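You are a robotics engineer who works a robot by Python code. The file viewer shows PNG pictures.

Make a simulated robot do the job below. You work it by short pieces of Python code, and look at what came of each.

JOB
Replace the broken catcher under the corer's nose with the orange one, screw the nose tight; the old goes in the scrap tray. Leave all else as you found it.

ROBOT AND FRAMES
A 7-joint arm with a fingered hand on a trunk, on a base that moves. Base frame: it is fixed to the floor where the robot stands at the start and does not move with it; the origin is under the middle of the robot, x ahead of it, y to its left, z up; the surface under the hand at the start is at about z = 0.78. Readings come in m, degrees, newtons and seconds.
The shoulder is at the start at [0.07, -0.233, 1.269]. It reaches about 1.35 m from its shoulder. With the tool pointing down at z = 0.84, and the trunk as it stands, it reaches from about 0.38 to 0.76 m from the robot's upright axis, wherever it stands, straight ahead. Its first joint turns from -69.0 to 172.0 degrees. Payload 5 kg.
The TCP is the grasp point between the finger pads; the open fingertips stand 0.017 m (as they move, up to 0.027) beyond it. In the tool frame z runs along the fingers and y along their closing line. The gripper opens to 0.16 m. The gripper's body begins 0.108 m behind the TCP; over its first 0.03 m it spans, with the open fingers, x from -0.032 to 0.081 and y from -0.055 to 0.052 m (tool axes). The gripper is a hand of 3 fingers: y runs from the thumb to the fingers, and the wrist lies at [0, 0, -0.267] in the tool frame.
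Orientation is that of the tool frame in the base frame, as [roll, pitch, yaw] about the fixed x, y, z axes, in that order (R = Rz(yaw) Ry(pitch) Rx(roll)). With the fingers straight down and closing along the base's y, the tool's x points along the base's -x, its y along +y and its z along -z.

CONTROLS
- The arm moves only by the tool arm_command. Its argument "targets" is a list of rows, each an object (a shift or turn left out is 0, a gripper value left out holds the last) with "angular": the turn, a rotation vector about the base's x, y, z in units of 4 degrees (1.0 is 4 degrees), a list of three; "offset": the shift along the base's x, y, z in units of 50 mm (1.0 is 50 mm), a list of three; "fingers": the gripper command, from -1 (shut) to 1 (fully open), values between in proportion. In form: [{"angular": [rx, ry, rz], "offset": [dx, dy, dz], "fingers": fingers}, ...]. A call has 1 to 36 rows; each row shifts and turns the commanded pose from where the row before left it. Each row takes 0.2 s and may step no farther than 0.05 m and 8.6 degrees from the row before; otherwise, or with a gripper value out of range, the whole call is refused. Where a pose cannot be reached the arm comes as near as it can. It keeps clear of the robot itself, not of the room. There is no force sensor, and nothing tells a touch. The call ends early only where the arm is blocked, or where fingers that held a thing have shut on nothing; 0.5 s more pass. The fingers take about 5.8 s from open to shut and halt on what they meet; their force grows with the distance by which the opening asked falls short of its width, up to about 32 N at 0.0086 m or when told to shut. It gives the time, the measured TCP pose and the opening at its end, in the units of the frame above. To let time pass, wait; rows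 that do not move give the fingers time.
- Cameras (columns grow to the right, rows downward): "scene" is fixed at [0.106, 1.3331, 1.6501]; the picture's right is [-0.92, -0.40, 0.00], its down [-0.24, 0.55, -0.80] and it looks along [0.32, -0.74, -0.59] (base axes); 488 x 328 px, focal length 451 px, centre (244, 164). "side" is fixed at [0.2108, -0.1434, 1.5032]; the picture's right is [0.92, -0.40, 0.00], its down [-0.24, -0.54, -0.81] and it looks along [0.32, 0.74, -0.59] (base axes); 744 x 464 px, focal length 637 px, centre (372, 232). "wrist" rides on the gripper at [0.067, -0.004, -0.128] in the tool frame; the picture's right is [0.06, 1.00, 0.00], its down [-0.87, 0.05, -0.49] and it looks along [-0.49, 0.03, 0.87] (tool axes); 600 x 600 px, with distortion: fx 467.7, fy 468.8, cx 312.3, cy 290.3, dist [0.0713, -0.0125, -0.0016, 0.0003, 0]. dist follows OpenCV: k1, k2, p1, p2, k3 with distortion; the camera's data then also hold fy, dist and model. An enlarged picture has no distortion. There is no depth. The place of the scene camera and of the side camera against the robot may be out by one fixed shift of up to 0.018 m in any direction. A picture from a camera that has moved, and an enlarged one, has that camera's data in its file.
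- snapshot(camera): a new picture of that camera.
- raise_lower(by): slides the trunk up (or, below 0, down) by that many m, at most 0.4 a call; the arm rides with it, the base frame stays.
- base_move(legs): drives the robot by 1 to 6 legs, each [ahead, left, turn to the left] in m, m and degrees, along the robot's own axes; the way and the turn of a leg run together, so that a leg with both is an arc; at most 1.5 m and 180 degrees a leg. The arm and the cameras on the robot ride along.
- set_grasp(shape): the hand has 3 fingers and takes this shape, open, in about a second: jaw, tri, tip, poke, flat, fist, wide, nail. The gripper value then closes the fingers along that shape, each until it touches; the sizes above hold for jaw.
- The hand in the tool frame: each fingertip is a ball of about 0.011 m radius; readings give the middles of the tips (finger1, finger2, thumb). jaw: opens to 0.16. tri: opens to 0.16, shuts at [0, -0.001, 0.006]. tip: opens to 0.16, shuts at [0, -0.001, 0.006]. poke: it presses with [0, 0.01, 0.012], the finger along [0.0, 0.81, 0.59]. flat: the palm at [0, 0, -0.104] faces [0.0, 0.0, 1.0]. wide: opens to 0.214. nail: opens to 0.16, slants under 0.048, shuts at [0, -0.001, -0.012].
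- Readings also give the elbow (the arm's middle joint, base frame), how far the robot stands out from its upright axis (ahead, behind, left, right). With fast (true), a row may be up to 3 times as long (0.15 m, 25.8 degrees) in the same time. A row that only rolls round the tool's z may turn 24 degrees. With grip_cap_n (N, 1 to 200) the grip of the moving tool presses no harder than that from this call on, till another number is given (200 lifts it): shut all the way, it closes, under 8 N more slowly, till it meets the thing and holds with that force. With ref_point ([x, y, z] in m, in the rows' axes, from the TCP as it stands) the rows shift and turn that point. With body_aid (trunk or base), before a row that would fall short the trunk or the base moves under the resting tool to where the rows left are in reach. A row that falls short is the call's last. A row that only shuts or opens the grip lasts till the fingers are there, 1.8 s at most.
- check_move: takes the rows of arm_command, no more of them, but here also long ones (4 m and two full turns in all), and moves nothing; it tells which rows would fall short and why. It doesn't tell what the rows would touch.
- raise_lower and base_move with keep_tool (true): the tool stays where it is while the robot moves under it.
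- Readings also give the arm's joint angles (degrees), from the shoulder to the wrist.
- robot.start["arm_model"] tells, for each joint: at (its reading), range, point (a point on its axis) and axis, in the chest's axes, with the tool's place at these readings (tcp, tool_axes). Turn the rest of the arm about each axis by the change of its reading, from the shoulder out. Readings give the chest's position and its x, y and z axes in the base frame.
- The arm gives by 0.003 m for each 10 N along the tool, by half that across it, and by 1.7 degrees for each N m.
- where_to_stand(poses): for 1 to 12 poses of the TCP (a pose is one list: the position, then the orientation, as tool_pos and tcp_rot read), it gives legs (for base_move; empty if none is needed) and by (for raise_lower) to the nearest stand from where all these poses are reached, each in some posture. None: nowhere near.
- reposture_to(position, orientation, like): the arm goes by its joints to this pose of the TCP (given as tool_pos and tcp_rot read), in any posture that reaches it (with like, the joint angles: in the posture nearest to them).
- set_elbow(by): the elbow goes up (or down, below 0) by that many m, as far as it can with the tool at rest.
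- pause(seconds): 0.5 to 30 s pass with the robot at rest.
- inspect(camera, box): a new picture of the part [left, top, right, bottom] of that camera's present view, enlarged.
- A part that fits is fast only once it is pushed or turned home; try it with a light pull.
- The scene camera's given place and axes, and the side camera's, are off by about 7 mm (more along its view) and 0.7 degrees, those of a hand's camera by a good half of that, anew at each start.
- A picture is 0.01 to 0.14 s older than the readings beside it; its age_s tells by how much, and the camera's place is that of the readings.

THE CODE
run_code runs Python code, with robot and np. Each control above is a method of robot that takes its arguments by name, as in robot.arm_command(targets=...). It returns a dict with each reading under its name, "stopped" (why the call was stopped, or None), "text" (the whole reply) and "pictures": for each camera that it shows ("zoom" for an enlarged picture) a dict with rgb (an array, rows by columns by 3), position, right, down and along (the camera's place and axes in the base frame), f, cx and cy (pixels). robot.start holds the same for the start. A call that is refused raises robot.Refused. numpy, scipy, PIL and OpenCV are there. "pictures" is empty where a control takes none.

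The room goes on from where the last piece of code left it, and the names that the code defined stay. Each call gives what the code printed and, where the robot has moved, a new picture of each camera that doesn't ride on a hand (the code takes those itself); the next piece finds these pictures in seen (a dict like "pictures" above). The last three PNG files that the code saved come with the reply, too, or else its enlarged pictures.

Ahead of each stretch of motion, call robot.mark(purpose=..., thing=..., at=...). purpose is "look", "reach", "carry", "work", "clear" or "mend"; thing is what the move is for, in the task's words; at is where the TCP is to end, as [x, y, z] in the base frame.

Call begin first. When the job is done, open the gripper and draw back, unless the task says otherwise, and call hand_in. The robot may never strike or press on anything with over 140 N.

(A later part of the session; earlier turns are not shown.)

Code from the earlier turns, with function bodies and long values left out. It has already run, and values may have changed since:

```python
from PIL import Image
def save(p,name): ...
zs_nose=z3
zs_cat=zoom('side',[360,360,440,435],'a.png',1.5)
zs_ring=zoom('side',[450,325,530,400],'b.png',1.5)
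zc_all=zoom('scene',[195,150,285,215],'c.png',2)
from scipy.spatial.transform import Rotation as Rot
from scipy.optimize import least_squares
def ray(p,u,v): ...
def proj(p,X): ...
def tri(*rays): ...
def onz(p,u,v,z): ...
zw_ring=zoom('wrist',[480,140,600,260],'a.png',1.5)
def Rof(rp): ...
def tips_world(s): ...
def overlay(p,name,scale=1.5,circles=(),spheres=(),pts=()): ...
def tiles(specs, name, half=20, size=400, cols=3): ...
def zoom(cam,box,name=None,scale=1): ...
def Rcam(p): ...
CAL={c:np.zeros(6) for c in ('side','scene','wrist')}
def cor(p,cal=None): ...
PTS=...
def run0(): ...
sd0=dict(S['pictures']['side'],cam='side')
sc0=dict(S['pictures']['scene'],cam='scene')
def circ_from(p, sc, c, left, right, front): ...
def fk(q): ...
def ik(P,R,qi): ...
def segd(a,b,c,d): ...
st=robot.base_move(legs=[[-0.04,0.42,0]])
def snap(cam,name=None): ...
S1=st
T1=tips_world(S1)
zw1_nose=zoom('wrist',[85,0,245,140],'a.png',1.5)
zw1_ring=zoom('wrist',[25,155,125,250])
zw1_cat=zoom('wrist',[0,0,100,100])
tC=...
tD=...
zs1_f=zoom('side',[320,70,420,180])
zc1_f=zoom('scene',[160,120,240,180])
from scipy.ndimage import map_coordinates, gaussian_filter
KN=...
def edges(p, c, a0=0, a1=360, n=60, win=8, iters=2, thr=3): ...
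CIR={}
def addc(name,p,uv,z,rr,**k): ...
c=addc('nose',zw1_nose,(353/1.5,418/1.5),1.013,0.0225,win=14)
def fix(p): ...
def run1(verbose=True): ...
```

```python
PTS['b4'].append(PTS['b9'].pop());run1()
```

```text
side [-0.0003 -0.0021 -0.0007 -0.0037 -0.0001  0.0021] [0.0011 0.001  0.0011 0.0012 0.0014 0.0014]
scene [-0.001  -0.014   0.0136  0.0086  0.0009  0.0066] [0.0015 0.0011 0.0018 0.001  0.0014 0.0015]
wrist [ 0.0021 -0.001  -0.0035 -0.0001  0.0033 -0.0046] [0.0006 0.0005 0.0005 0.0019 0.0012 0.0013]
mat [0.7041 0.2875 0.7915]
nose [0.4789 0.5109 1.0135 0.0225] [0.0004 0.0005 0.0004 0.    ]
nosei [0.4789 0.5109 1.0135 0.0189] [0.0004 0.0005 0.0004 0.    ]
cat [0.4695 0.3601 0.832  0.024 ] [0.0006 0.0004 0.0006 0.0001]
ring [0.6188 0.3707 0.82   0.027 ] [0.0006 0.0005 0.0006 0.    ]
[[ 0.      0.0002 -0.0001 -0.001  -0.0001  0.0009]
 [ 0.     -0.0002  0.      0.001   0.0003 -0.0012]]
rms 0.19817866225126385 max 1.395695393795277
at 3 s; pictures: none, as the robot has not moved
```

```python
def gval(w): return float(np.clip(w/0.08-1,-1,1))
def Rdown(yaw): return Rof([180,0,yaw])
def fillet(P,rad):
    P=[np.array(p,float) for p in P];out=[P[0]]
    for i in range(1,len(P)-1):
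        a,b,c=P[i-1],P[i],P[i+1];r_=rad[i-1] if np.ndim(rad) else rad
        la,lc=np.linalg.norm(a-b),np.linalg.norm(c-b)
        A=b+(a-b)/la*min(r_,la*(1 if i==1 else .5));Cc=b+(c-b)/lc*min(r_,lc*(1 if i==len(P)-2 else .5))
        for t in np.linspace(0,1,20): out.append((1-t)**2*A+2*t*(1-t)*b+t*t*Cc)
    out.append(P[-1]);return np.array(out)
def plan(way,R1=None,n=12,rad=0.04,grip=None,turn=(0,1),p0=None,R0=None):
    p0=np.array(st['tool_pos']) if p0 is None else np.array(p0);R0=Rof(st['tcp_rot']) if R0 is None else R0
    D=fillet([p0]+list(way),rad);L=np.concatenate([[0],np.cumsum(np.linalg.norm(np.diff(D,axis=0),axis=1))])
    t=np.linspace(0,1,n+1);s=0.8*(1-np.cos(np.pi*t))/2+0.2*t
    X=np.stack([np.interp(s*L[-1],L,D[:,k]) for k in range(3)],1)
    rv=np.zeros(3) if R1 is None else Rot.from_matrix(R1@R0.T).as_rotvec(degrees=True)
    u=np.clip((t-turn[0])/(turn[1]-turn[0]),0,1);u=0.4*(1-np.cos(np.pi*u))/2+0.6*u;rows=[]
    for i in range(n):
        row={'offset':((X[i+1]-X[i])/0.05).tolist(),'angular':(rv*(u[i+1]-u[i])/4).tolist()}
        if grip is not None: row['fingers']=grip
        rows.append(row)
    return rows
def show(s):
    for k in ('stopped','time','tool_pos','tcp_rot','finger_gap','fingertips','joint angles'): print(k,s[k])
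def go(rows,**k):
    global st
    st=robot.arm_command(targets=rows,**k);show(st);return st
C=CIR['nose']['c'][:2].copy();K=CIR['cat']['c'][:2].copy()
rows=plan([[C[0],C[1],1.08],[C[0],C[1],0.988]],Rdown(142),n=14,rad=0.04,grip=gval(0.085),turn=(0,0.75))
print(robot.check_move(targets=rows)['text'])
print(robot.check_move(targets=rows+[{'angular':[0,0,5]}]*16)['text'])
robot.mark(purpose='reach',thing="corer's nose",at=[float(C[0]),float(C[1]),0.988])
go(rows);w2=snap('wrist','a.png')
zoom('side',[300,170,420,290],'b.png',1.5);
```

```text
every row is in reach
fingertips at the last pose, as now bent (base frame): [[0.52, 0.595, 0.983], [0.544, 0.576, 0.983], [0.42, 0.442, 0.984]]
every row is in reach
fingertips at the last pose, as now bent (base frame): [[0.562, 0.548, 0.983], [0.568, 0.518, 0.983], [0.387, 0.495, 0.984]]
stopped None
time 6.4
tool_pos [0.4777, 0.5144, 0.9899]
tcp_rot [-179.9, -0.3, 141.8]
finger_gap 0.0846
fingertips [[0.0147, 0.0521, 0.0069], [-0.0147, 0.0524, 0.007], [-0.0004, -0.055, 0.0055]]
joint angles [127.6, 6.7, -118.6, 126.4, -49.8, 17.5, 154.5]
at 6 s; pictures: scene, side, a.png, b.png
```

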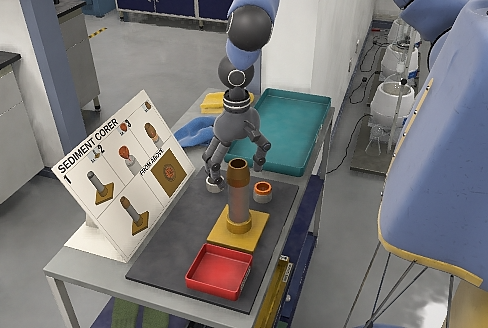

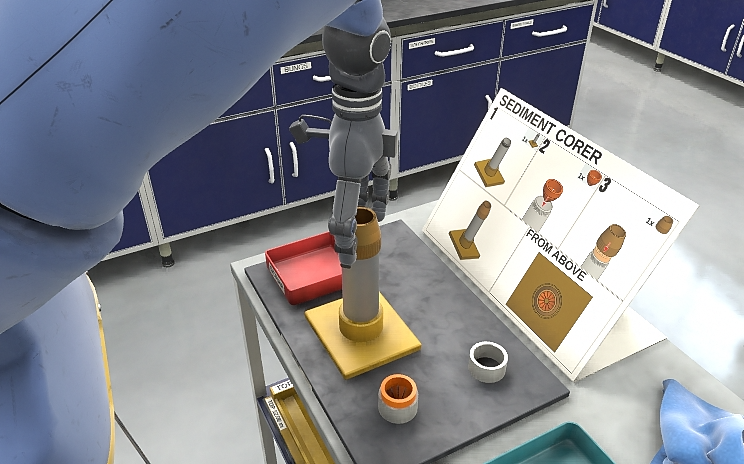

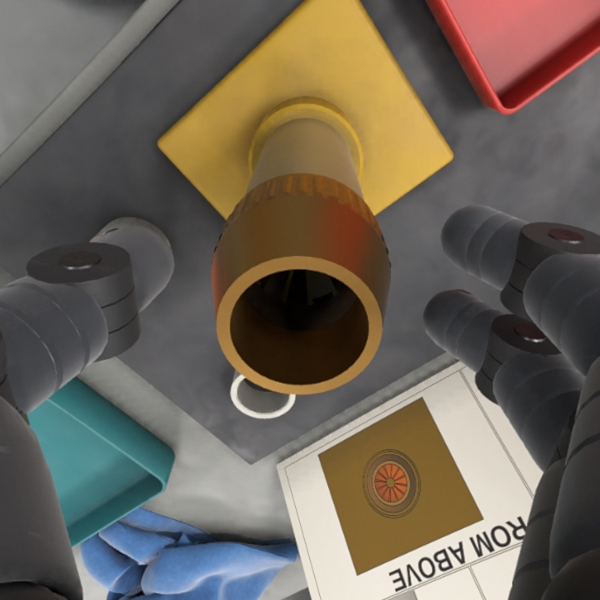

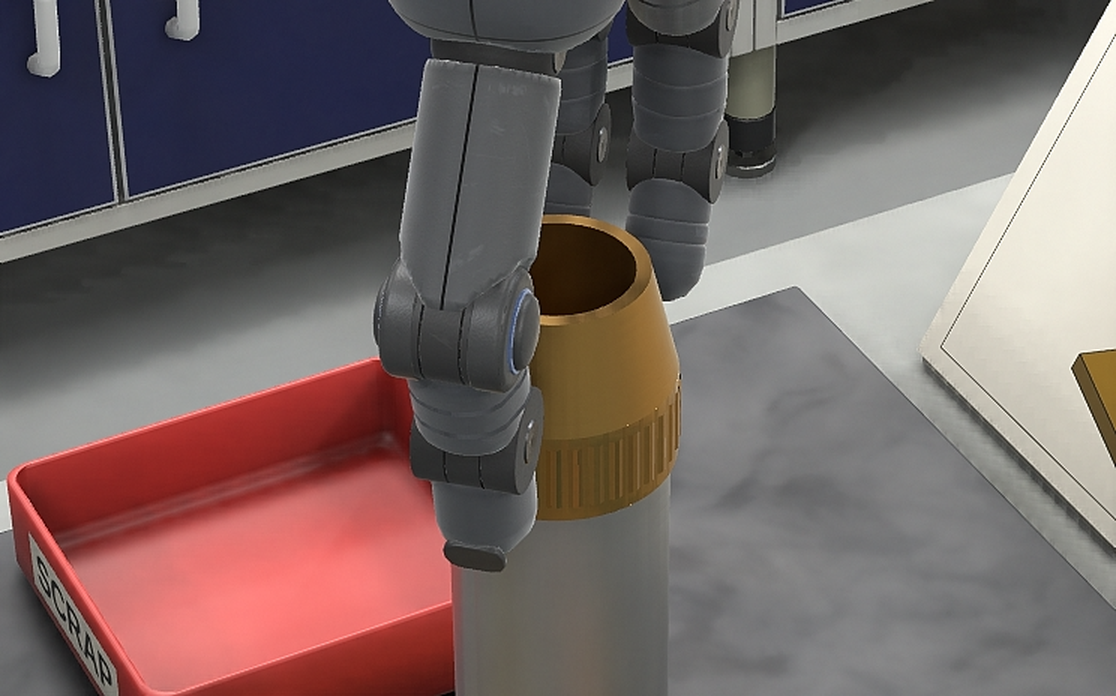

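```python
zw2_nose=zoom('wrist',[205,230,395,420]);zw2_ring=zoom('wrist',[215,345,315,445])
addc('nose',zw2_nose,CIR['nose']['c'][:3],1.0135,0.0225,win=14);addc('nosei',zw2_nose,CIR['nose']['c'][:3],1.0135,0.0189,win=14)
pp={n:tri(*[ray(cor(o[0]),*o[1:]) for o in PTS[n]])[0] for n in PTS}
nm=['b1','b3','b4','b8','b9','mat1']
tE=tiles([('wrist',*proj(cor(w2),pp[n])[0]) for n in nm],'a.png')
for n,t in zip(nm,tE): print(n,proj(cor(t),pp[n]))
print(robot.check_move(targets=[{'offset':[0,0,0]}]), tips_world(st))
```

```text
nose wrist [0.4789 0.511  1.0135 0.0226] 60 0.023
nosei wrist [0.4789 0.511  1.0135 0.019 ] 60 0.019
b1 [[201.672  200.5558]]
b3 [[603.4135 198.6887]]
b4 [[1001.4415  201.5462]]
b8 [[202.465  599.3983]]
b9 [[604.8281 595.626 ]]
mat1 [[999.0953 604.1749]]
{'stopped': None, 'text': 'every row is in reach\nfingertips at the last pose, as now bent (base frame): [[0.497, 0.565, 0.983], [0.52, 0.546, 0.983], [0.443, 0.471, 0.984]]', 'every row is in reach': '', 'fingertips at the last pose, as now bent (base frame)': [[0.497, 0.565, 0.983], [0.52, 0.546, 0.983], [0.443, 0.471, 0.984]], 'pictures': {}} [[0.4983 0.5644 0.983 ]
 [0.5216 0.5465 0.9827]
 [0.444  0.4709 0.9845]]
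at 6 s; pictures: scene, side, a.png
```

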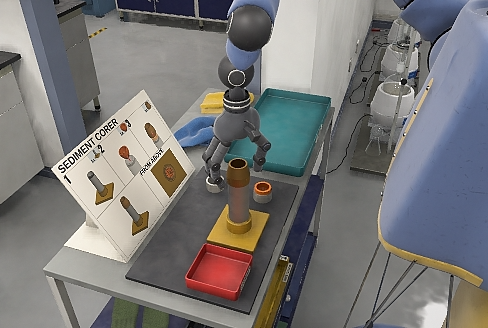

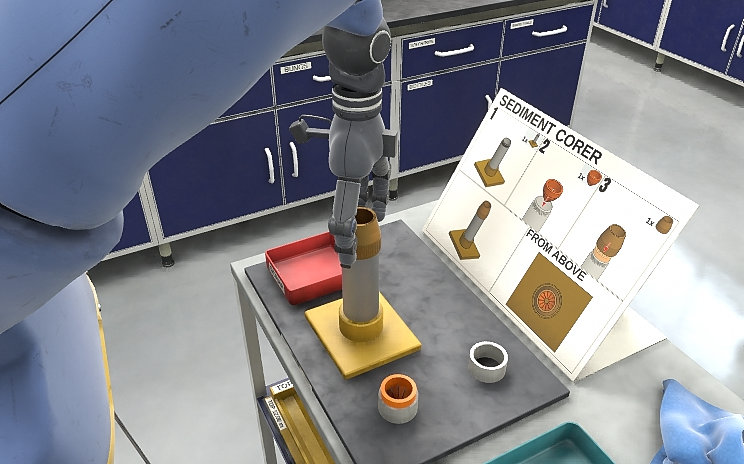

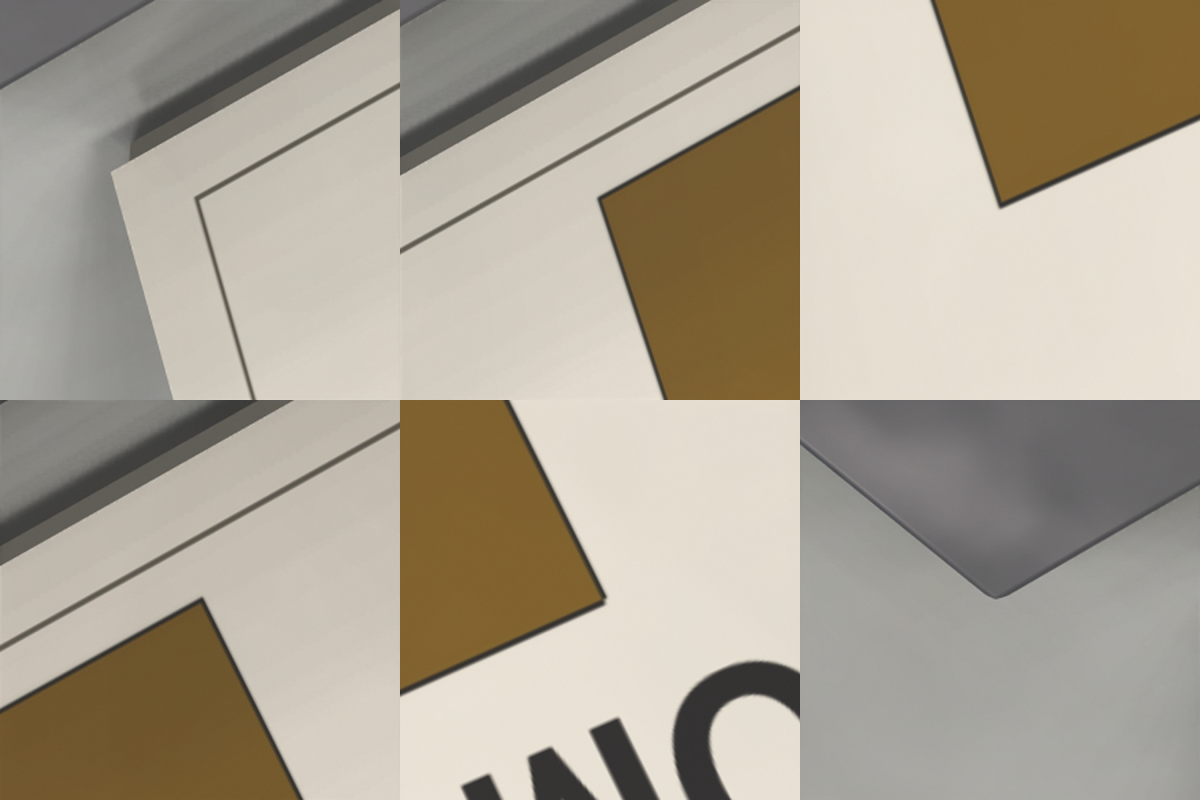

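```python
for n,t,uv in zip(nm,tE,[(197,199),(599,199),(1001,206),(202,600),(605,601),(996,600)]): PTS[n].append((t,*uv))
run1();C=CIR['nose']['c'][:2].copy();K=CIR['cat']['c'][:2].copy()
def cmd_pos():
    o=[]
    for k in range(10):
        d=np.full(3,k*0.0001);o.append(np.mean(np.array(robot.check_move(targets=[{'offset':(d/0.05).tolist()}])['fingertips at the last pose, as now bent (base frame)'])-d-tips_world(st),0))
    return np.array(st['tool_pos'])+np.mean(o,0)
pc=cmd_pos();print('cmd',pc)
ref_base=zoom('side',[295,270,430,385])
tgt=np.array([C[0],C[1],0.980])-0.0005*Rdown(142)[:,1]
robot.mark(purpose='reach',thing="corer's nose",at=tgt.tolist())
p0=(pc+np.array(st['tool_pos']))/2
go(plan([tgt],Rdown(141.8),n=3,grip=gval(0.068),p0=p0)+[{'fingers':-1}])
print('cmd',cmd_pos())
w3=snap('wrist','a.png');zoom('side',[300,170,420,290],'b.png',1.5);zoom('scene',[195,130,285,205],'c.png',2);
```

```text
side [-0.0003 -0.0023 -0.0004 -0.0038 -0.0001  0.0024] [0.001  0.0008 0.001  0.0009 0.0011 0.001 ]
scene [-0.0014 -0.0141  0.0137  0.0085  0.0011  0.0066] [0.0013 0.0009 0.0016 0.0008 0.0011 0.0011]
wrist [ 0.0022 -0.0009 -0.0031  0.0002  0.0038 -0.0043] [0.0004 0.0004 0.0004 0.0012 0.001  0.0011]
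mat [0.704  0.2877 0.7914]
nose [0.479  0.5111 1.0136 0.0225] [0.0003 0.0004 0.0004 0.    ]
nosei [0.479  0.5111 1.0136 0.0189] [0.0003 0.0004 0.0004 0.    ]
cat [0.4695 0.3603 0.8321 0.024 ] [0.0004 0.0004 0.0005 0.0001]
ring [0.6188 0.3709 0.82   0.027 ] [0.0004 0.0004 0.0006 0.    ]
[[-0.0001  0.0001  0.0003 -0.      0.0006  0.0002]
 [ 0.0001  0.0002 -0.0003 -0.0011 -0.0006  0.0008]
 [ 0.     -0.0002  0.      0.0011  0.0003 -0.0013]]
rms 0.20819239279786098 max 1.4082601782819
cmd [0.4764 0.5143 0.9897]
stopped None
time 8.5
tool_pos [0.4793, 0.5103, 0.9784]
tcp_rot [-179.8, -0.1, 142.0]
finger_gap 0.0491
fingertips [[0.0153, 0.0341, 0.0057], [-0.0149, 0.034, 0.0062], [-0.0002, -0.0358, 0.0036]]
joint angles [126.9, 6.4, -119.2, 126.4, -50.0, 16.5, 154.2]
cmd [0.4783 0.5105 0.979 ]
at 9 s; pictures: scene, side, a.png, b.png, c.png
```

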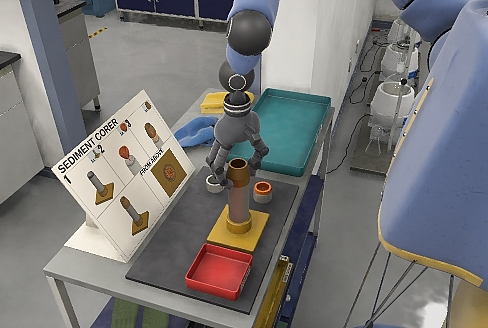

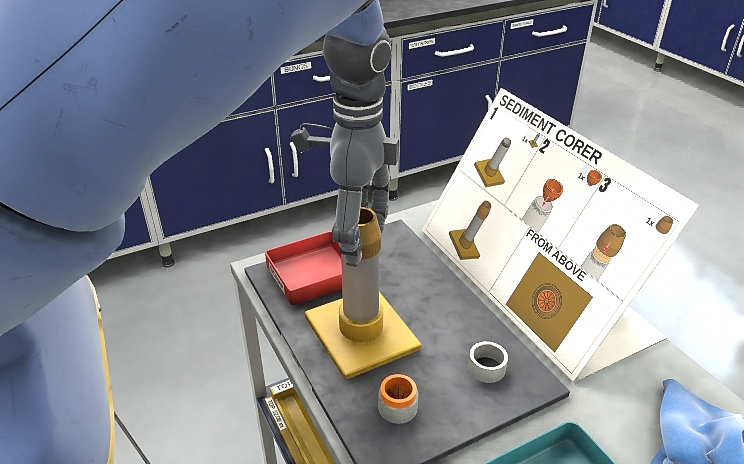

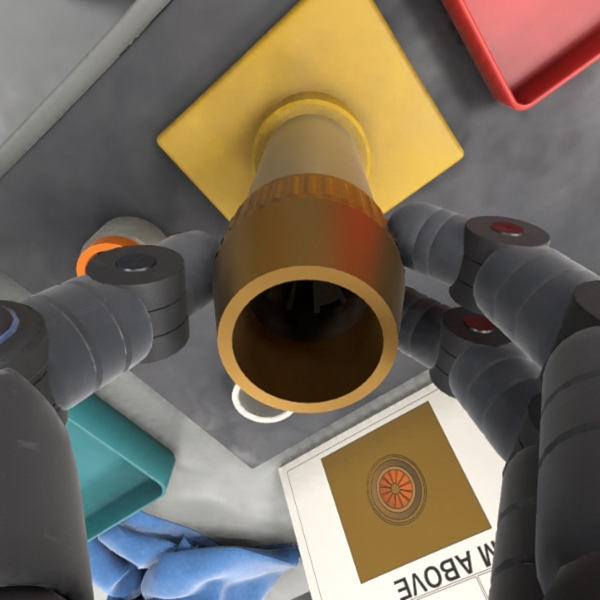

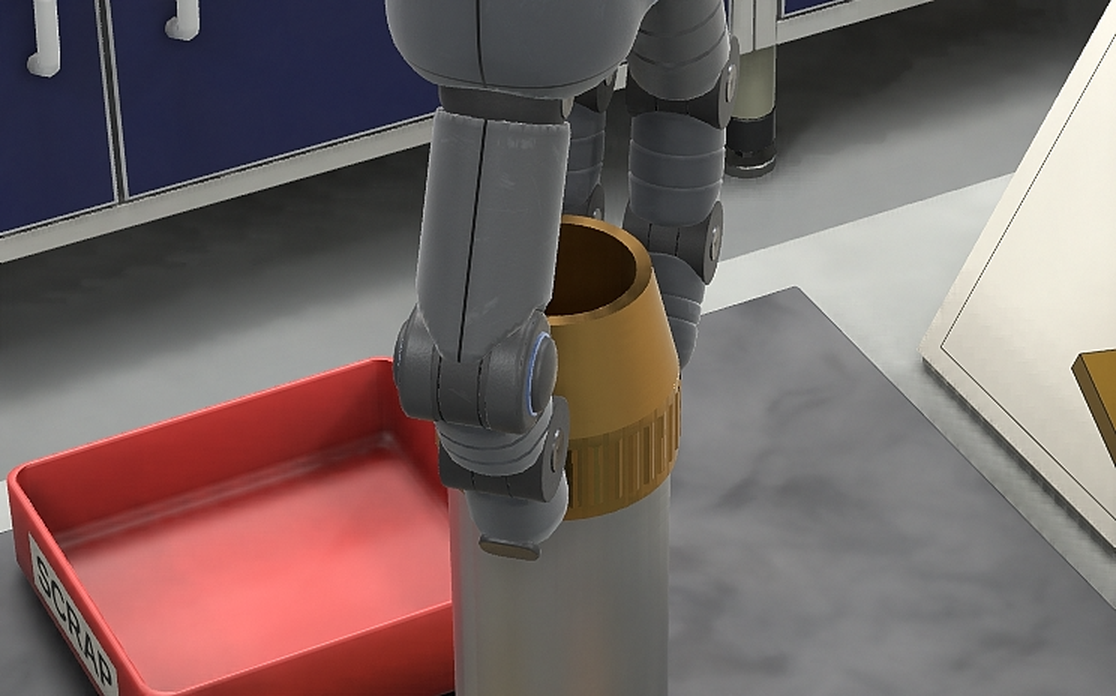

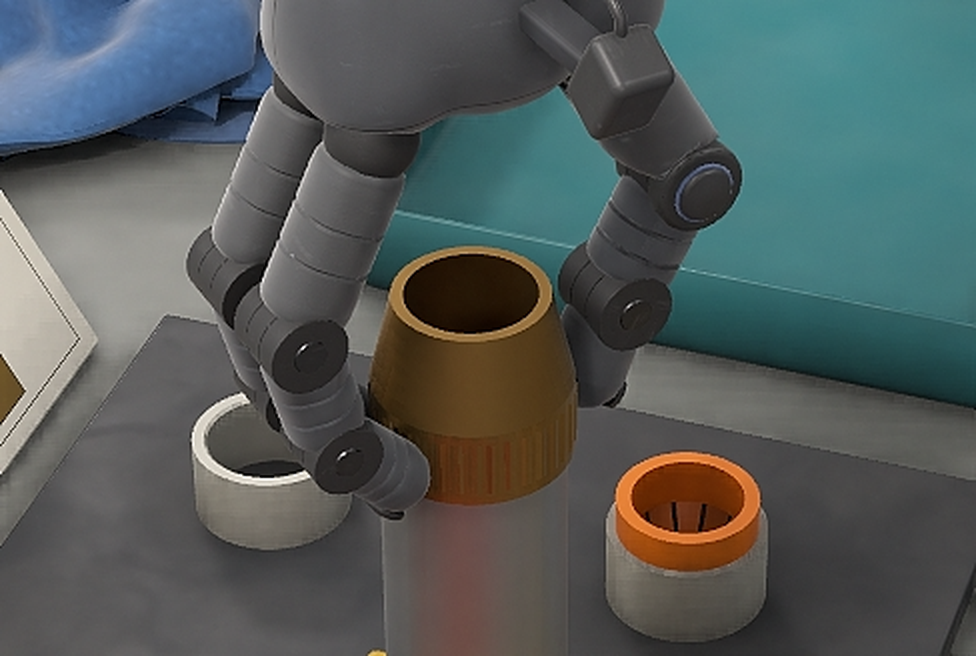

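```python
def fit3(obs,c0,rr=None):
    def res(x):
        o=[]
        for p,E in obs:
            q=cor(p);W=np.array([onz(q,u,v,x[2]) for u,v in E]);o+=list((np.linalg.norm(W[:,:2]-x[:2],axis=1)-(rr or x[3]))/np.linalg.norm(x[:3]-q['position'])/0.0002)
        return np.array(o)
    return least_squares(res,np.array(c0[:3] if rr else c0,float),loss='soft_l1',x_scale=0.001).x
def zoom_at(cam,X,half,name=None,scale=1):
    p=snap(cam) if cam=='wrist' else {'side':sd0,'scene':sc0}[cam]
    u,v=proj(cor(p),X)[0];H,W=p['rgb'].shape[:2]
    return zoom(cam,[max(0,u-half),max(0,v-half),min(W,u+half),min(H,v+half)],name,scale)
def in_tool(X): return Rof(st['tcp_rot']).T@(np.array(X)-st['tool_pos'])
def rim(X,rr,wins=(8,5,16),fixed=True,wrist=True):
    X=np.array(X,float);out={}
    if fixed:
        obs=[]
        for cam,h,w in (('side',39,wins[0]),('scene',28,wins[1])):
            p=zoom_at(cam,X,h)
            try: E,c,e=edges(p,[*X,rr],win=w,n=90);obs.append((p,E));print('  ',cam,c,len(E),round(e*1000,3))
            except Exception as ex: print(cam,'failed')
        if len(obs)==2: out['fixed']=fit3(obs,X,rr);print('fixed',np.round(out['fixed'],5).tolist(),'tool',in_tool(out['fixed']))
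    if wrist:
        p=zoom_at('wrist',X,115);E,c,e=edges(p,[*X,rr],win=wins[2],n=90);out['wrist']=fit3([(p,E)],X,rr)
        print('wrist',out['wrist'],len(E),round(e*1000,3),'tool',in_tool(out['wrist']))
    return out
rim([*C,1.0136],0.0225)
k0=zoom('wrist',[210,150,410,350])
robot.mark(purpose='work',thing="corer's nose",at=[float(C[0]),float(C[1]),0.980])
go([{'angular':[0,0,a/4],'offset':[0.0006/0.05/10,0,a/360*0.003/0.05]} for a in (3,6,8,8,8,8,8,8,8,7)])
rim([*C,1.014],0.0225)
k1=zoom('wrist',[210,150,410,350]);b1=zoom('side',[295,270,430,385])
Image.fromarray(np.hstack([k0['rgb'],k1['rgb']]).astype(np.uint8)).save('a.png')
Image.fromarray(np.hstack([ref_base['rgb'],b1['rgb']]).astype(np.uint8)).save('b.png')
```

```text
side [0.4791 0.511  1.0136 0.0224] 41 0.052
   scene [0.479  0.5111 1.0136 0.0225] 75 0.03
fixed [0.47899, 0.51105, 1.01359] tool [ 0.0008  0.0003 -0.0352]
wrist [0.4791 0.5109 1.0135] 90 0.02 tool [ 0.0006  0.0003 -0.0351]
stopped None
time 10.9
tool_pos [0.4794, 0.5101, 0.9786]
tcp_rot [-179.8, 0.3, -145.9]
finger_gap 0.0494
fingertips [[0.0153, 0.0341, 0.0057], [-0.0149, 0.034, 0.0062], [-0.0002, -0.0358, 0.0036]]
joint angles [130.7, 4.3, -123.4, 126.8, -43.9, 16.7, 83.1]
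   side [0.479  0.5111 1.014  0.0225] 89 0.047
   scene [0.4791 0.5107 1.014  0.0228] 29 0.367
fixed [0.47901, 0.51093, 1.0141] tool [-0.0003  0.0008 -0.0355]
wrist [0.4787 0.5104 1.0153] 14 0.105 tool [ 0.0002  0.0005 -0.0367]
at 11 s; pictures: scene, side, a.png, b.png
```

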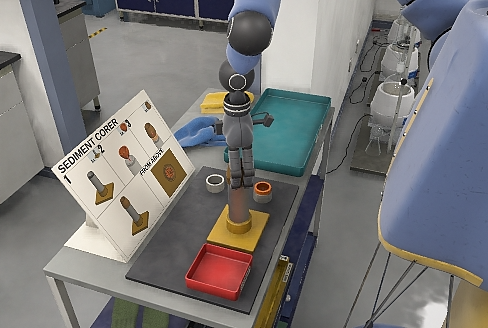

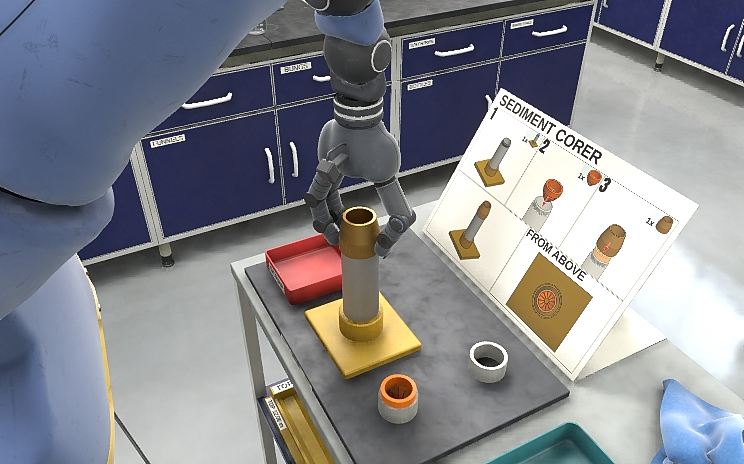

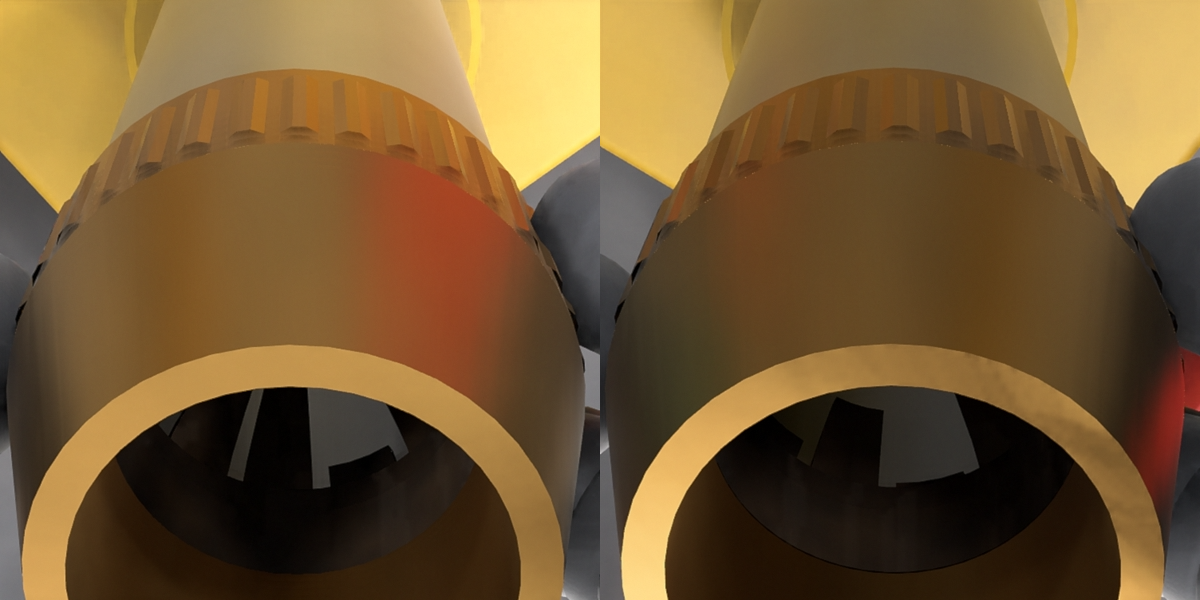

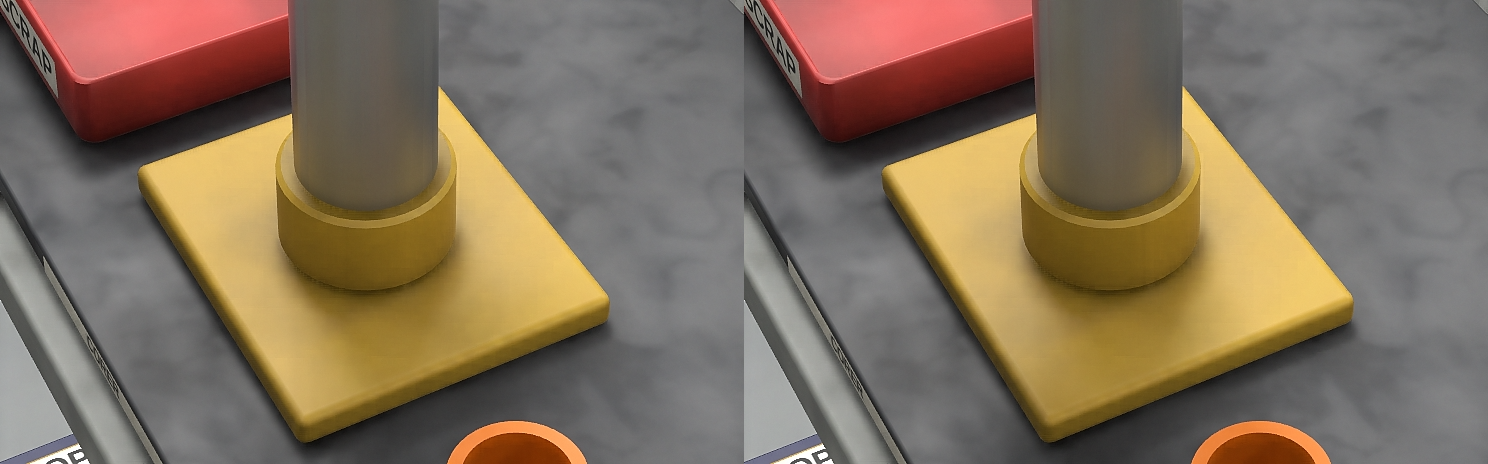

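```python
def twist_rows(deg,dz=0,step=16,grip=None,dxy=(0,0)):
    n=int(np.ceil(abs(deg)/step))+1;w=np.ones(n);w[0]=w[-1]=0.5;w/=w.sum();rows=[]
    for k in w:
        row={'angular':[0,0,deg*k/4]}
        if dz or any(dxy): row['offset']=[dxy[0]*k/0.05,dxy[1]*k/0.05,dz*k/0.05]
        if grip is not None: row['fingers']=grip
        rows.append(row)
    return rows
print(cmd_pos())
robot.mark(purpose='work',thing="corer's nose",at=[float(C[0]),float(C[1]),0.982])
try: go(twist_rows(244,0.0022))
except robot.Refused as e:
    print('refused',e);go(twist_rows(244,0.0022,step=8.5))
print(cmd_pos())
rim([*C,1.0157],0.0225)
k2=zoom('wrist',[210,150,410,350]);b1=zoom('side',[295,270,430,385])
Image.fromarray(np.hstack([k0['rgb'],k2['rgb']]).astype(np.uint8)).save('a.png')
zoom('side',[320,195,400,275],'b.png',1.5);zoom('scene',[195,150,285,215],'c.png',2);
```

```text
[0.4794 0.5106 0.9799]
stopped None
time 14.6
tool_pos [0.4785, 0.5118, 0.9801]
tcp_rot [-179.7, 0.1, 98.1]
finger_gap 0.0493
fingertips [[0.0153, 0.0341, 0.0057], [-0.0152, 0.0326, 0.0065], [0.0002, -0.0373, 0.0038]]
joint angles [137.3, -0.4, -130.6, 126.9, -32.9, 18.9, -159.0]
[0.4795 0.5106 0.9818]
   side [0.4789 0.5105 1.0157 0.0225] 88 0.057
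   scene [0.4788 0.5114 1.0157 0.0225] 85 0.052
fixed [0.47904, 0.511, 1.01534] tool [-0.0009  0.0002 -0.0352]
wrist [0.4778 0.5106 1.0137] 86 0.022 tool [-0.0012 -0.0011 -0.0336]
at 15 s; pictures: scene, side, a.png, b.png, c.png
```

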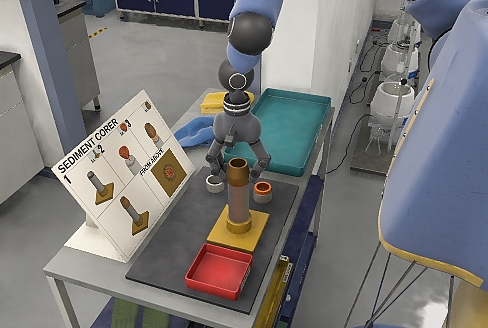

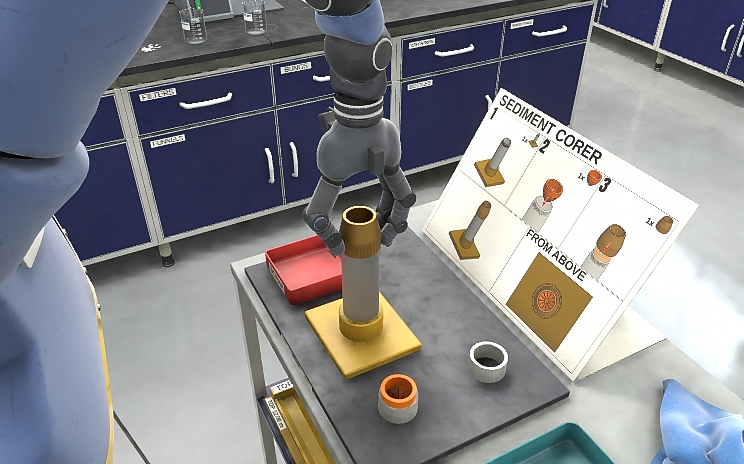

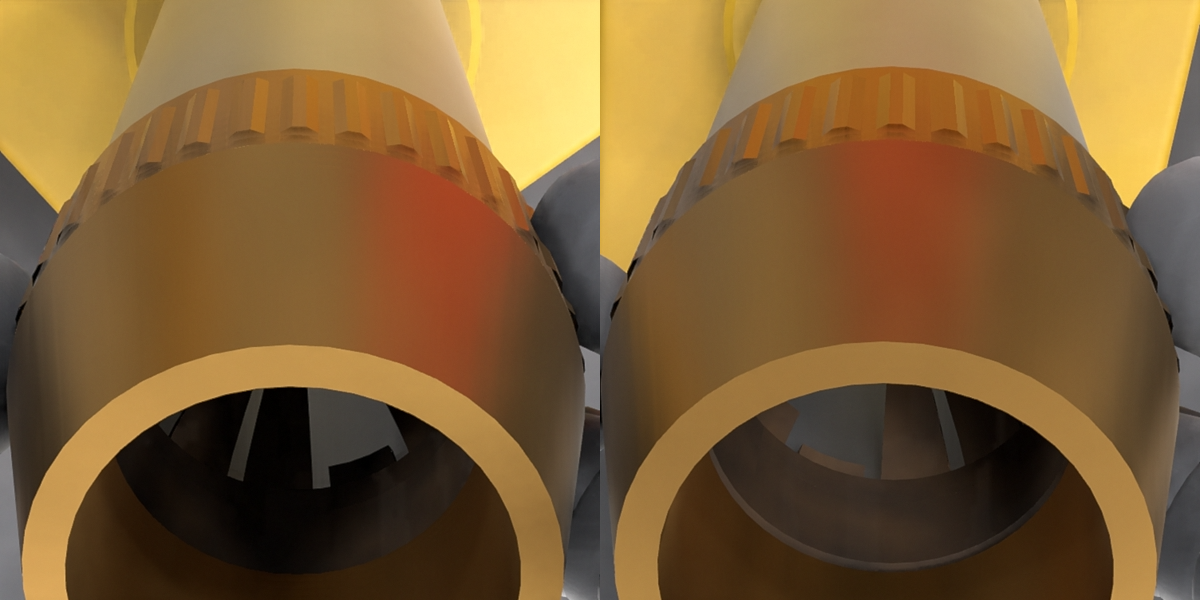

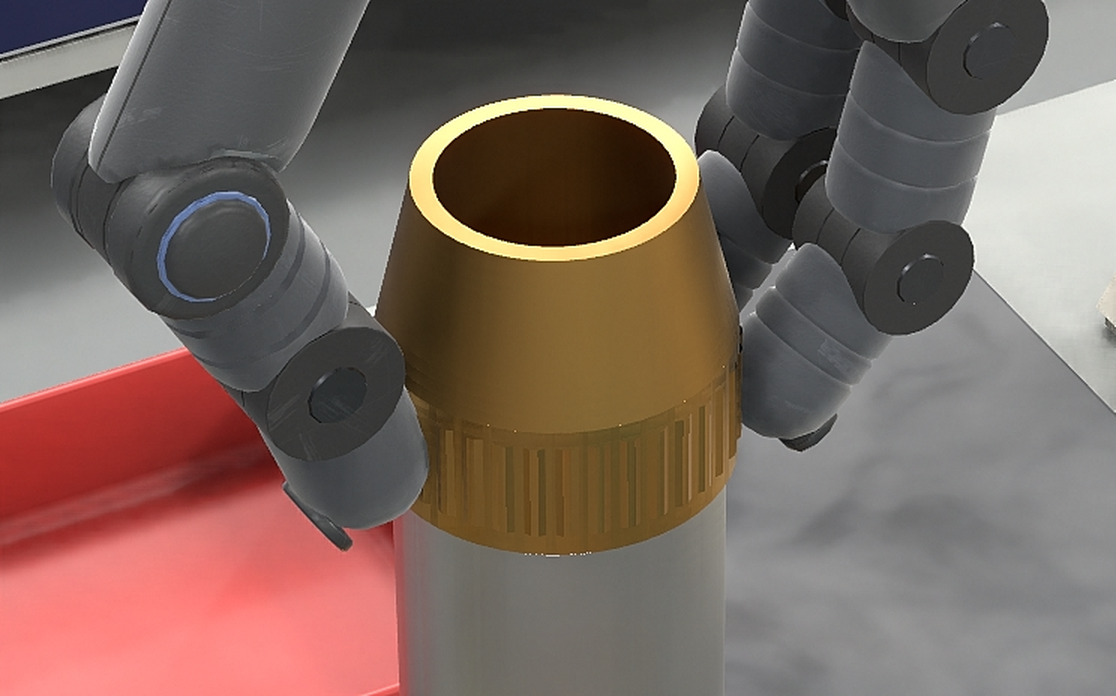

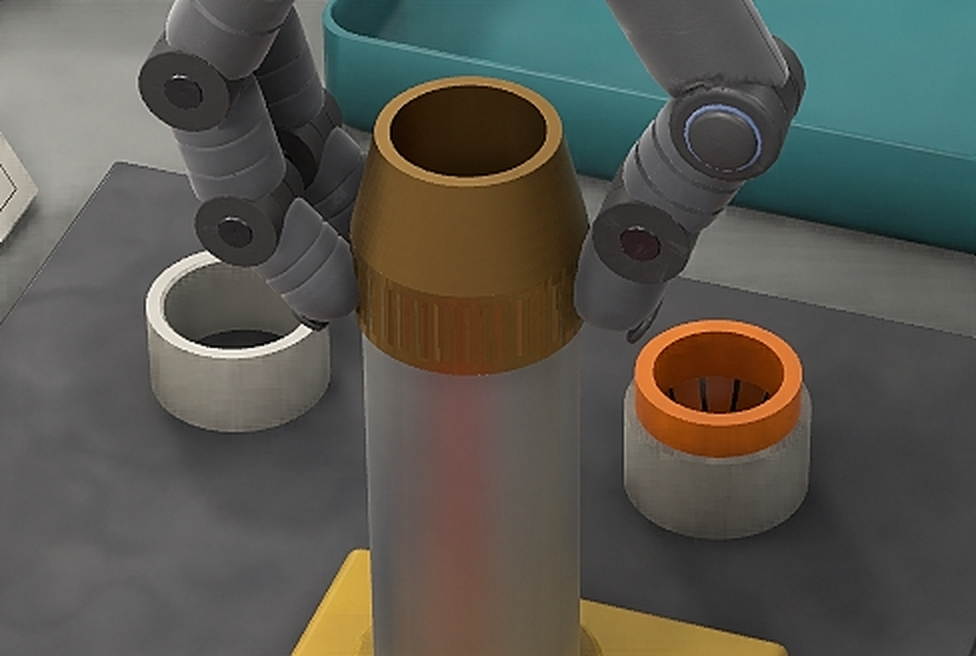

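```python
robot.mark(purpose='work',thing="corer's nose",at=[float(C[0]),float(C[1]),0.981])
go([{'fingers':gval(0.070)}]+twist_rows(-316,-0.0005,step=23)+[{'fingers':-1}])
rim([*C,1.0153],0.0225)
k0=zoom('wrist',[210,150,410,350])
if 0.046<st['finger_gap']<0.053 and not st['stopped']:
    robot.mark(purpose='work',thing="corer's nose",at=[float(C[0]),float(C[1]),0.984])
    go(twist_rows(316,0.003,step=18))
print(cmd_pos())
rim([*C,1.0173],0.0225)
k2=zoom('wrist',[210,150,410,350])
Image.fromarray(np.hstack([k0['rgb'],k2['rgb']]).astype(np.uint8)).save('a.png')
zoom('side',[320,195,400,275],'b.png',1.5);
```

```text
stopped None
time 20.9
tool_pos [0.4794, 0.5098, 0.9822]
tcp_rot [-179.7, 0.3, 142.3]
finger_gap 0.049
fingertips [[0.0153, 0.0341, 0.0057], [-0.0152, 0.0326, 0.0065], [0.0002, -0.0373, 0.0038]]
joint angles [120.5, 9.5, -112.0, 126.0, -59.9, 15.0, 152.4]
   side [0.4792 0.511  1.0153 0.0224] 43 0.062
   scene [0.4791 0.511  1.0153 0.0225] 79 0.034
fixed [0.47903, 0.51101, 1.01535] tool [ 0.0009  0.0006 -0.0332]
wrist [0.4792 0.5111 1.0143] 90 0.022 tool [ 0.0007  0.0008 -0.0321]
stopped None
time 25.2
tool_pos [0.4792, 0.5091, 0.9838]
tcp_rot [-180.0, 0.3, 98.4]
finger_gap 0.049
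fingertips [[0.0153, 0.0341, 0.0057], [-0.0152, 0.0326, 0.0065], [0.0002, -0.0373, 0.0038]]
joint angles [137.9, -0.6, -130.6, 126.9, -32.7, 19.1, -159.2]
[0.4795 0.5105 0.9853]
   side [0.479  0.5108 1.0173 0.0225] 89 0.045
   scene [0.479  0.5113 1.0173 0.0225] 79 0.025
fixed [0.4791, 0.51104, 1.01709] tool [ 0.0018  0.0002 -0.0333]
wrist [0.4795 0.5098 1.0157] 90 0.019 tool [ 0.0005  0.0004 -0.0319]
at 25 s; pictures: scene, side, a.png, b.png
```

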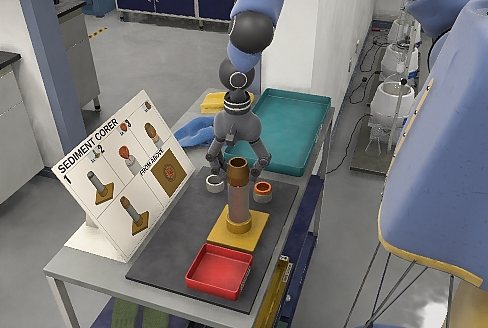

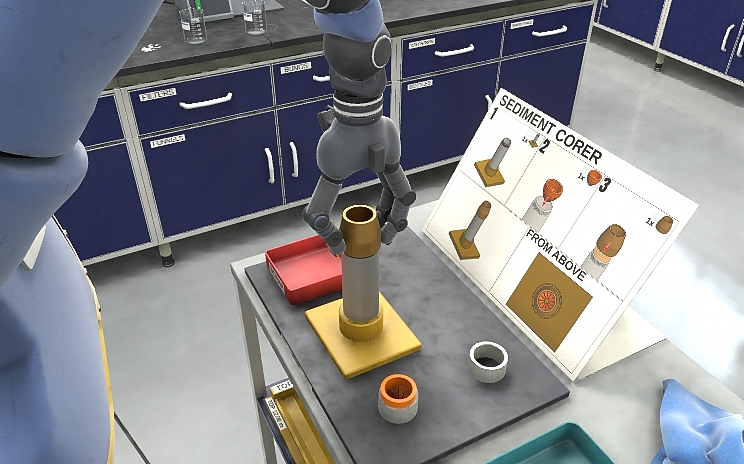

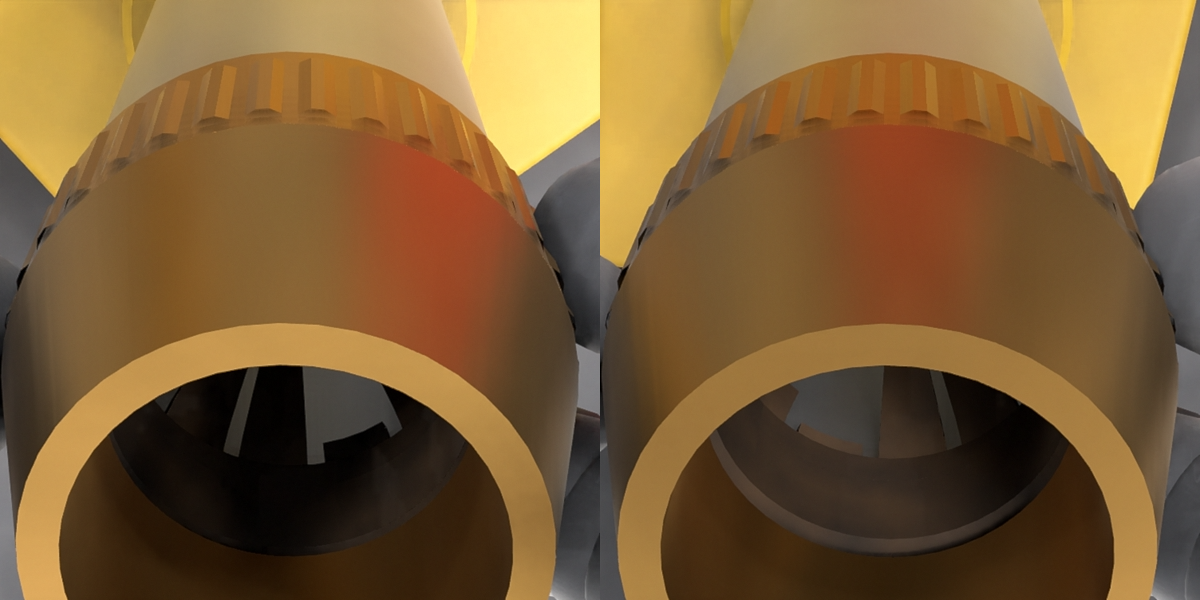

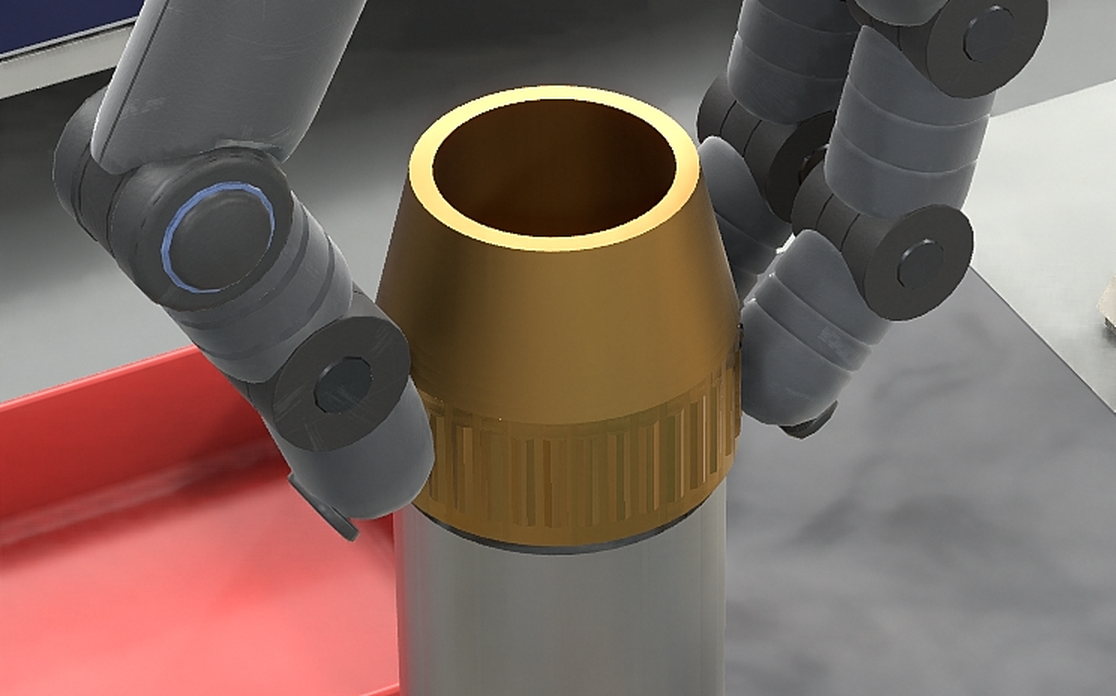

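```python
robot.mark(purpose='work',thing="corer's nose",at=[float(C[0]),float(C[1]),0.983])
go([{'fingers':gval(0.070)}]+twist_rows(-316,-0.0022,step=23)+[{'fingers':-1}])
rim([*C,1.0171],0.0225)
k0=zoom('wrist',[210,150,410,350])
if 0.046<st['finger_gap']<0.053 and not st['stopped']:
    robot.mark(purpose='work',thing="corer's nose",at=[float(C[0]),float(C[1]),0.986])
    go(twist_rows(170,0.003,step=18))
print(cmd_pos())
rim([*C,1.0188],0.0225)
k2=zoom('wrist',[210,150,410,350])
Image.fromarray(np.hstack([k0['rgb'],k2['rgb']]).astype(np.uint8)).save('a.png')
zoom('side',[320,195,400,275],'b.png',1.5);
```

```text
stopped None
time 31.4
tool_pos [0.4786, 0.5097, 0.9821]
tcp_rot [-179.9, 0.1, 142.3]
finger_gap 0.0494
fingertips [[0.0153, 0.0341, 0.0057], [-0.0149, 0.0344, 0.0058], [0.0002, -0.0373, 0.0038]]
joint angles [120.5, 9.6, -111.9, 126.1, -59.8, 15.0, 152.4]
   side [0.4792 0.511  1.0171 0.0224] 42 0.063
   scene [0.4791 0.5111 1.0171 0.0225] 77 0.035
fixed [0.47907, 0.51105, 1.01708] tool [ 0.0004  0.0013 -0.035 ]
wrist [0.4798 0.5111 1.0159] 90 0.021 tool [-0.0002  0.0017 -0.0338]
stopped None
time 34.0
tool_pos [0.4797, 0.5119, 0.9834]
tcp_rot [180.0, 0.6, -47.9]
finger_gap 0.049
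fingertips [[0.0153, 0.0341, 0.0057], [-0.0149, 0.0344, 0.0058], [0.0002, -0.0373, 0.0038]]
joint angles [129.3, 5.8, -121.5, 126.6, -46.1, 17.4, -15.6]
[0.4792 0.5108 0.9852]
   side [0.4783 0.5102 1.0188 0.0228] 43 0.149
   scene [0.4786 0.512  1.0188 0.0225] 77 0.031
fixed [0.47904, 0.51104, 1.01805] tool [-0.0002  0.0011 -0.0347]
wrist [0.4766 0.5102 1.0168] 85 0.03 tool [-0.0012  0.0035 -0.0334]
at 34 s; pictures: scene, side, a.png, b.png
```

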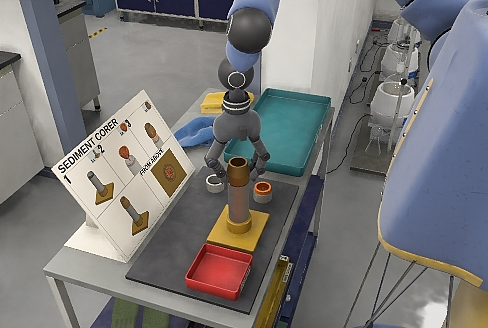

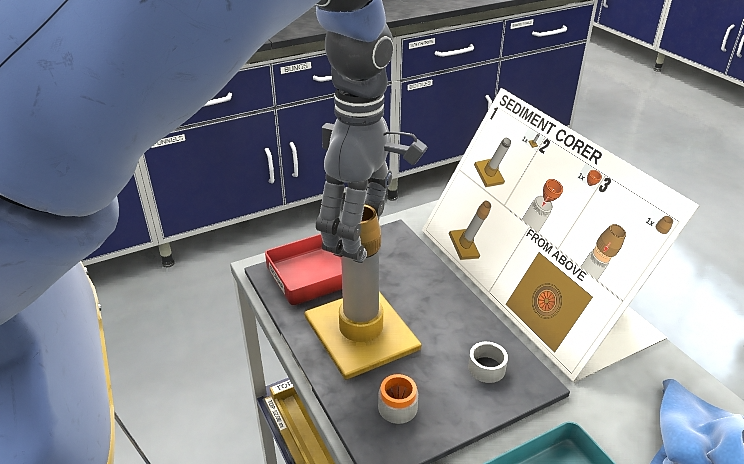

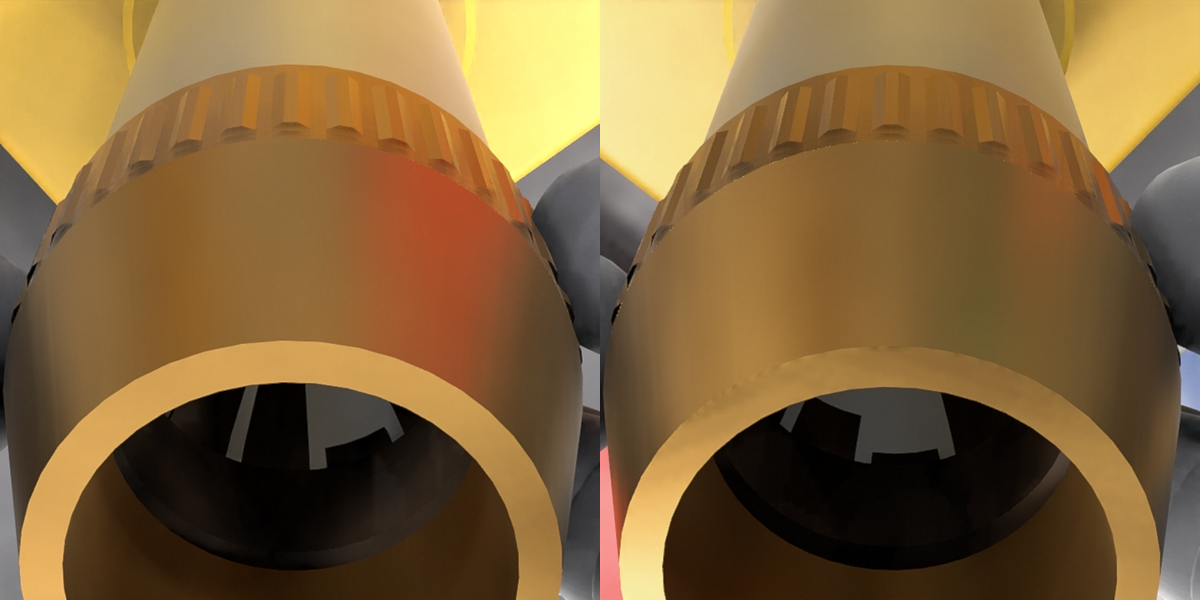

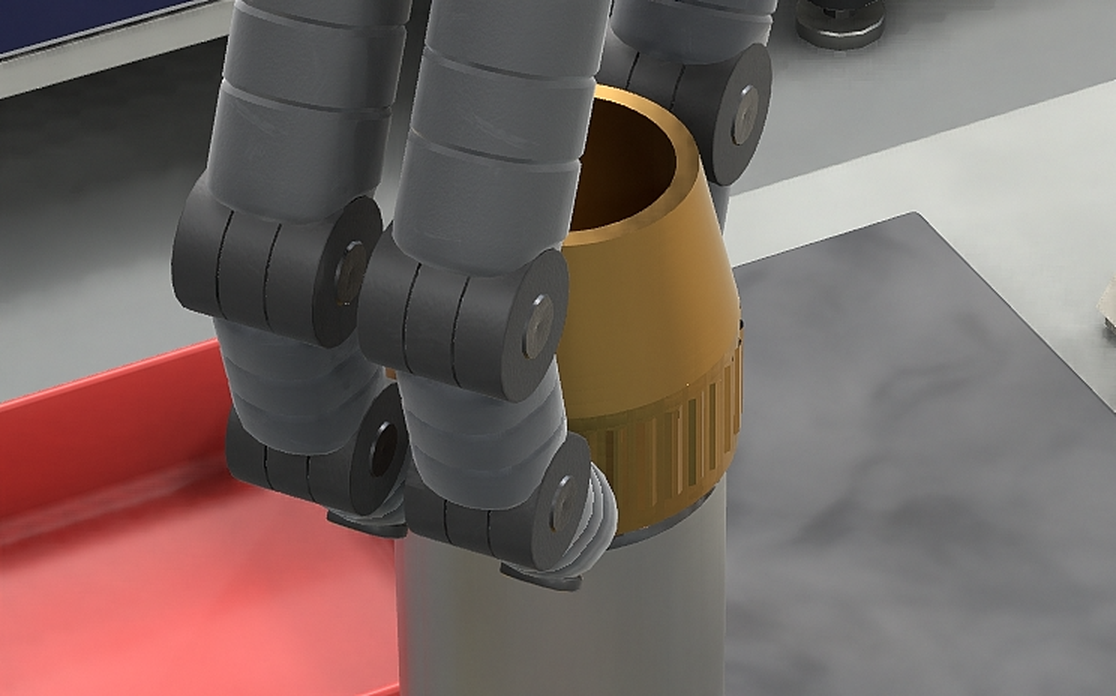

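```python
w5=snap('wrist');S5=st
robot.mark(purpose='work',thing="corer's nose",at=[float(C[0]),float(C[1]),0.986])
go(twist_rows(146,0.001,step=18))
print(cmd_pos())
rim([*C,1.0195],0.0225)
k2=zoom('wrist',[210,150,410,350]);w6=snap('wrist');S6=st
Image.fromarray(np.hstack([w5['rgb'],w6['rgb']]).astype(np.uint8)).save('a.png')
zoom('side',[320,195,400,275],'b.png',1.5);
```

```text
stopped None
time 36.3
tool_pos [0.4794, 0.5099, 0.9844]
tcp_rot [-179.8, 0.3, 98.5]
finger_gap 0.049
fingertips [[0.0153, 0.0341, 0.0057], [-0.0148, 0.0327, 0.0058], [0.0002, -0.0373, 0.0038]]
joint angles [137.8, -0.3, -130.3, 126.9, -33.0, 19.4, -159.3]
[0.4795 0.5104 0.9862]
   side [0.4788 0.5101 1.0195 0.0225] 88 0.046
   scene [0.4787 0.5118 1.0195 0.0225] 81 0.04
fixed [0.47914, 0.511, 1.01884] tool [ 0.001  -0.0002 -0.0344]
wrist [0.4792 0.5098 1.0174] 90 0.03 tool [-0.0002 -0.0003 -0.033 ]
at 36 s; pictures: scene, side, a.png, b.png
```

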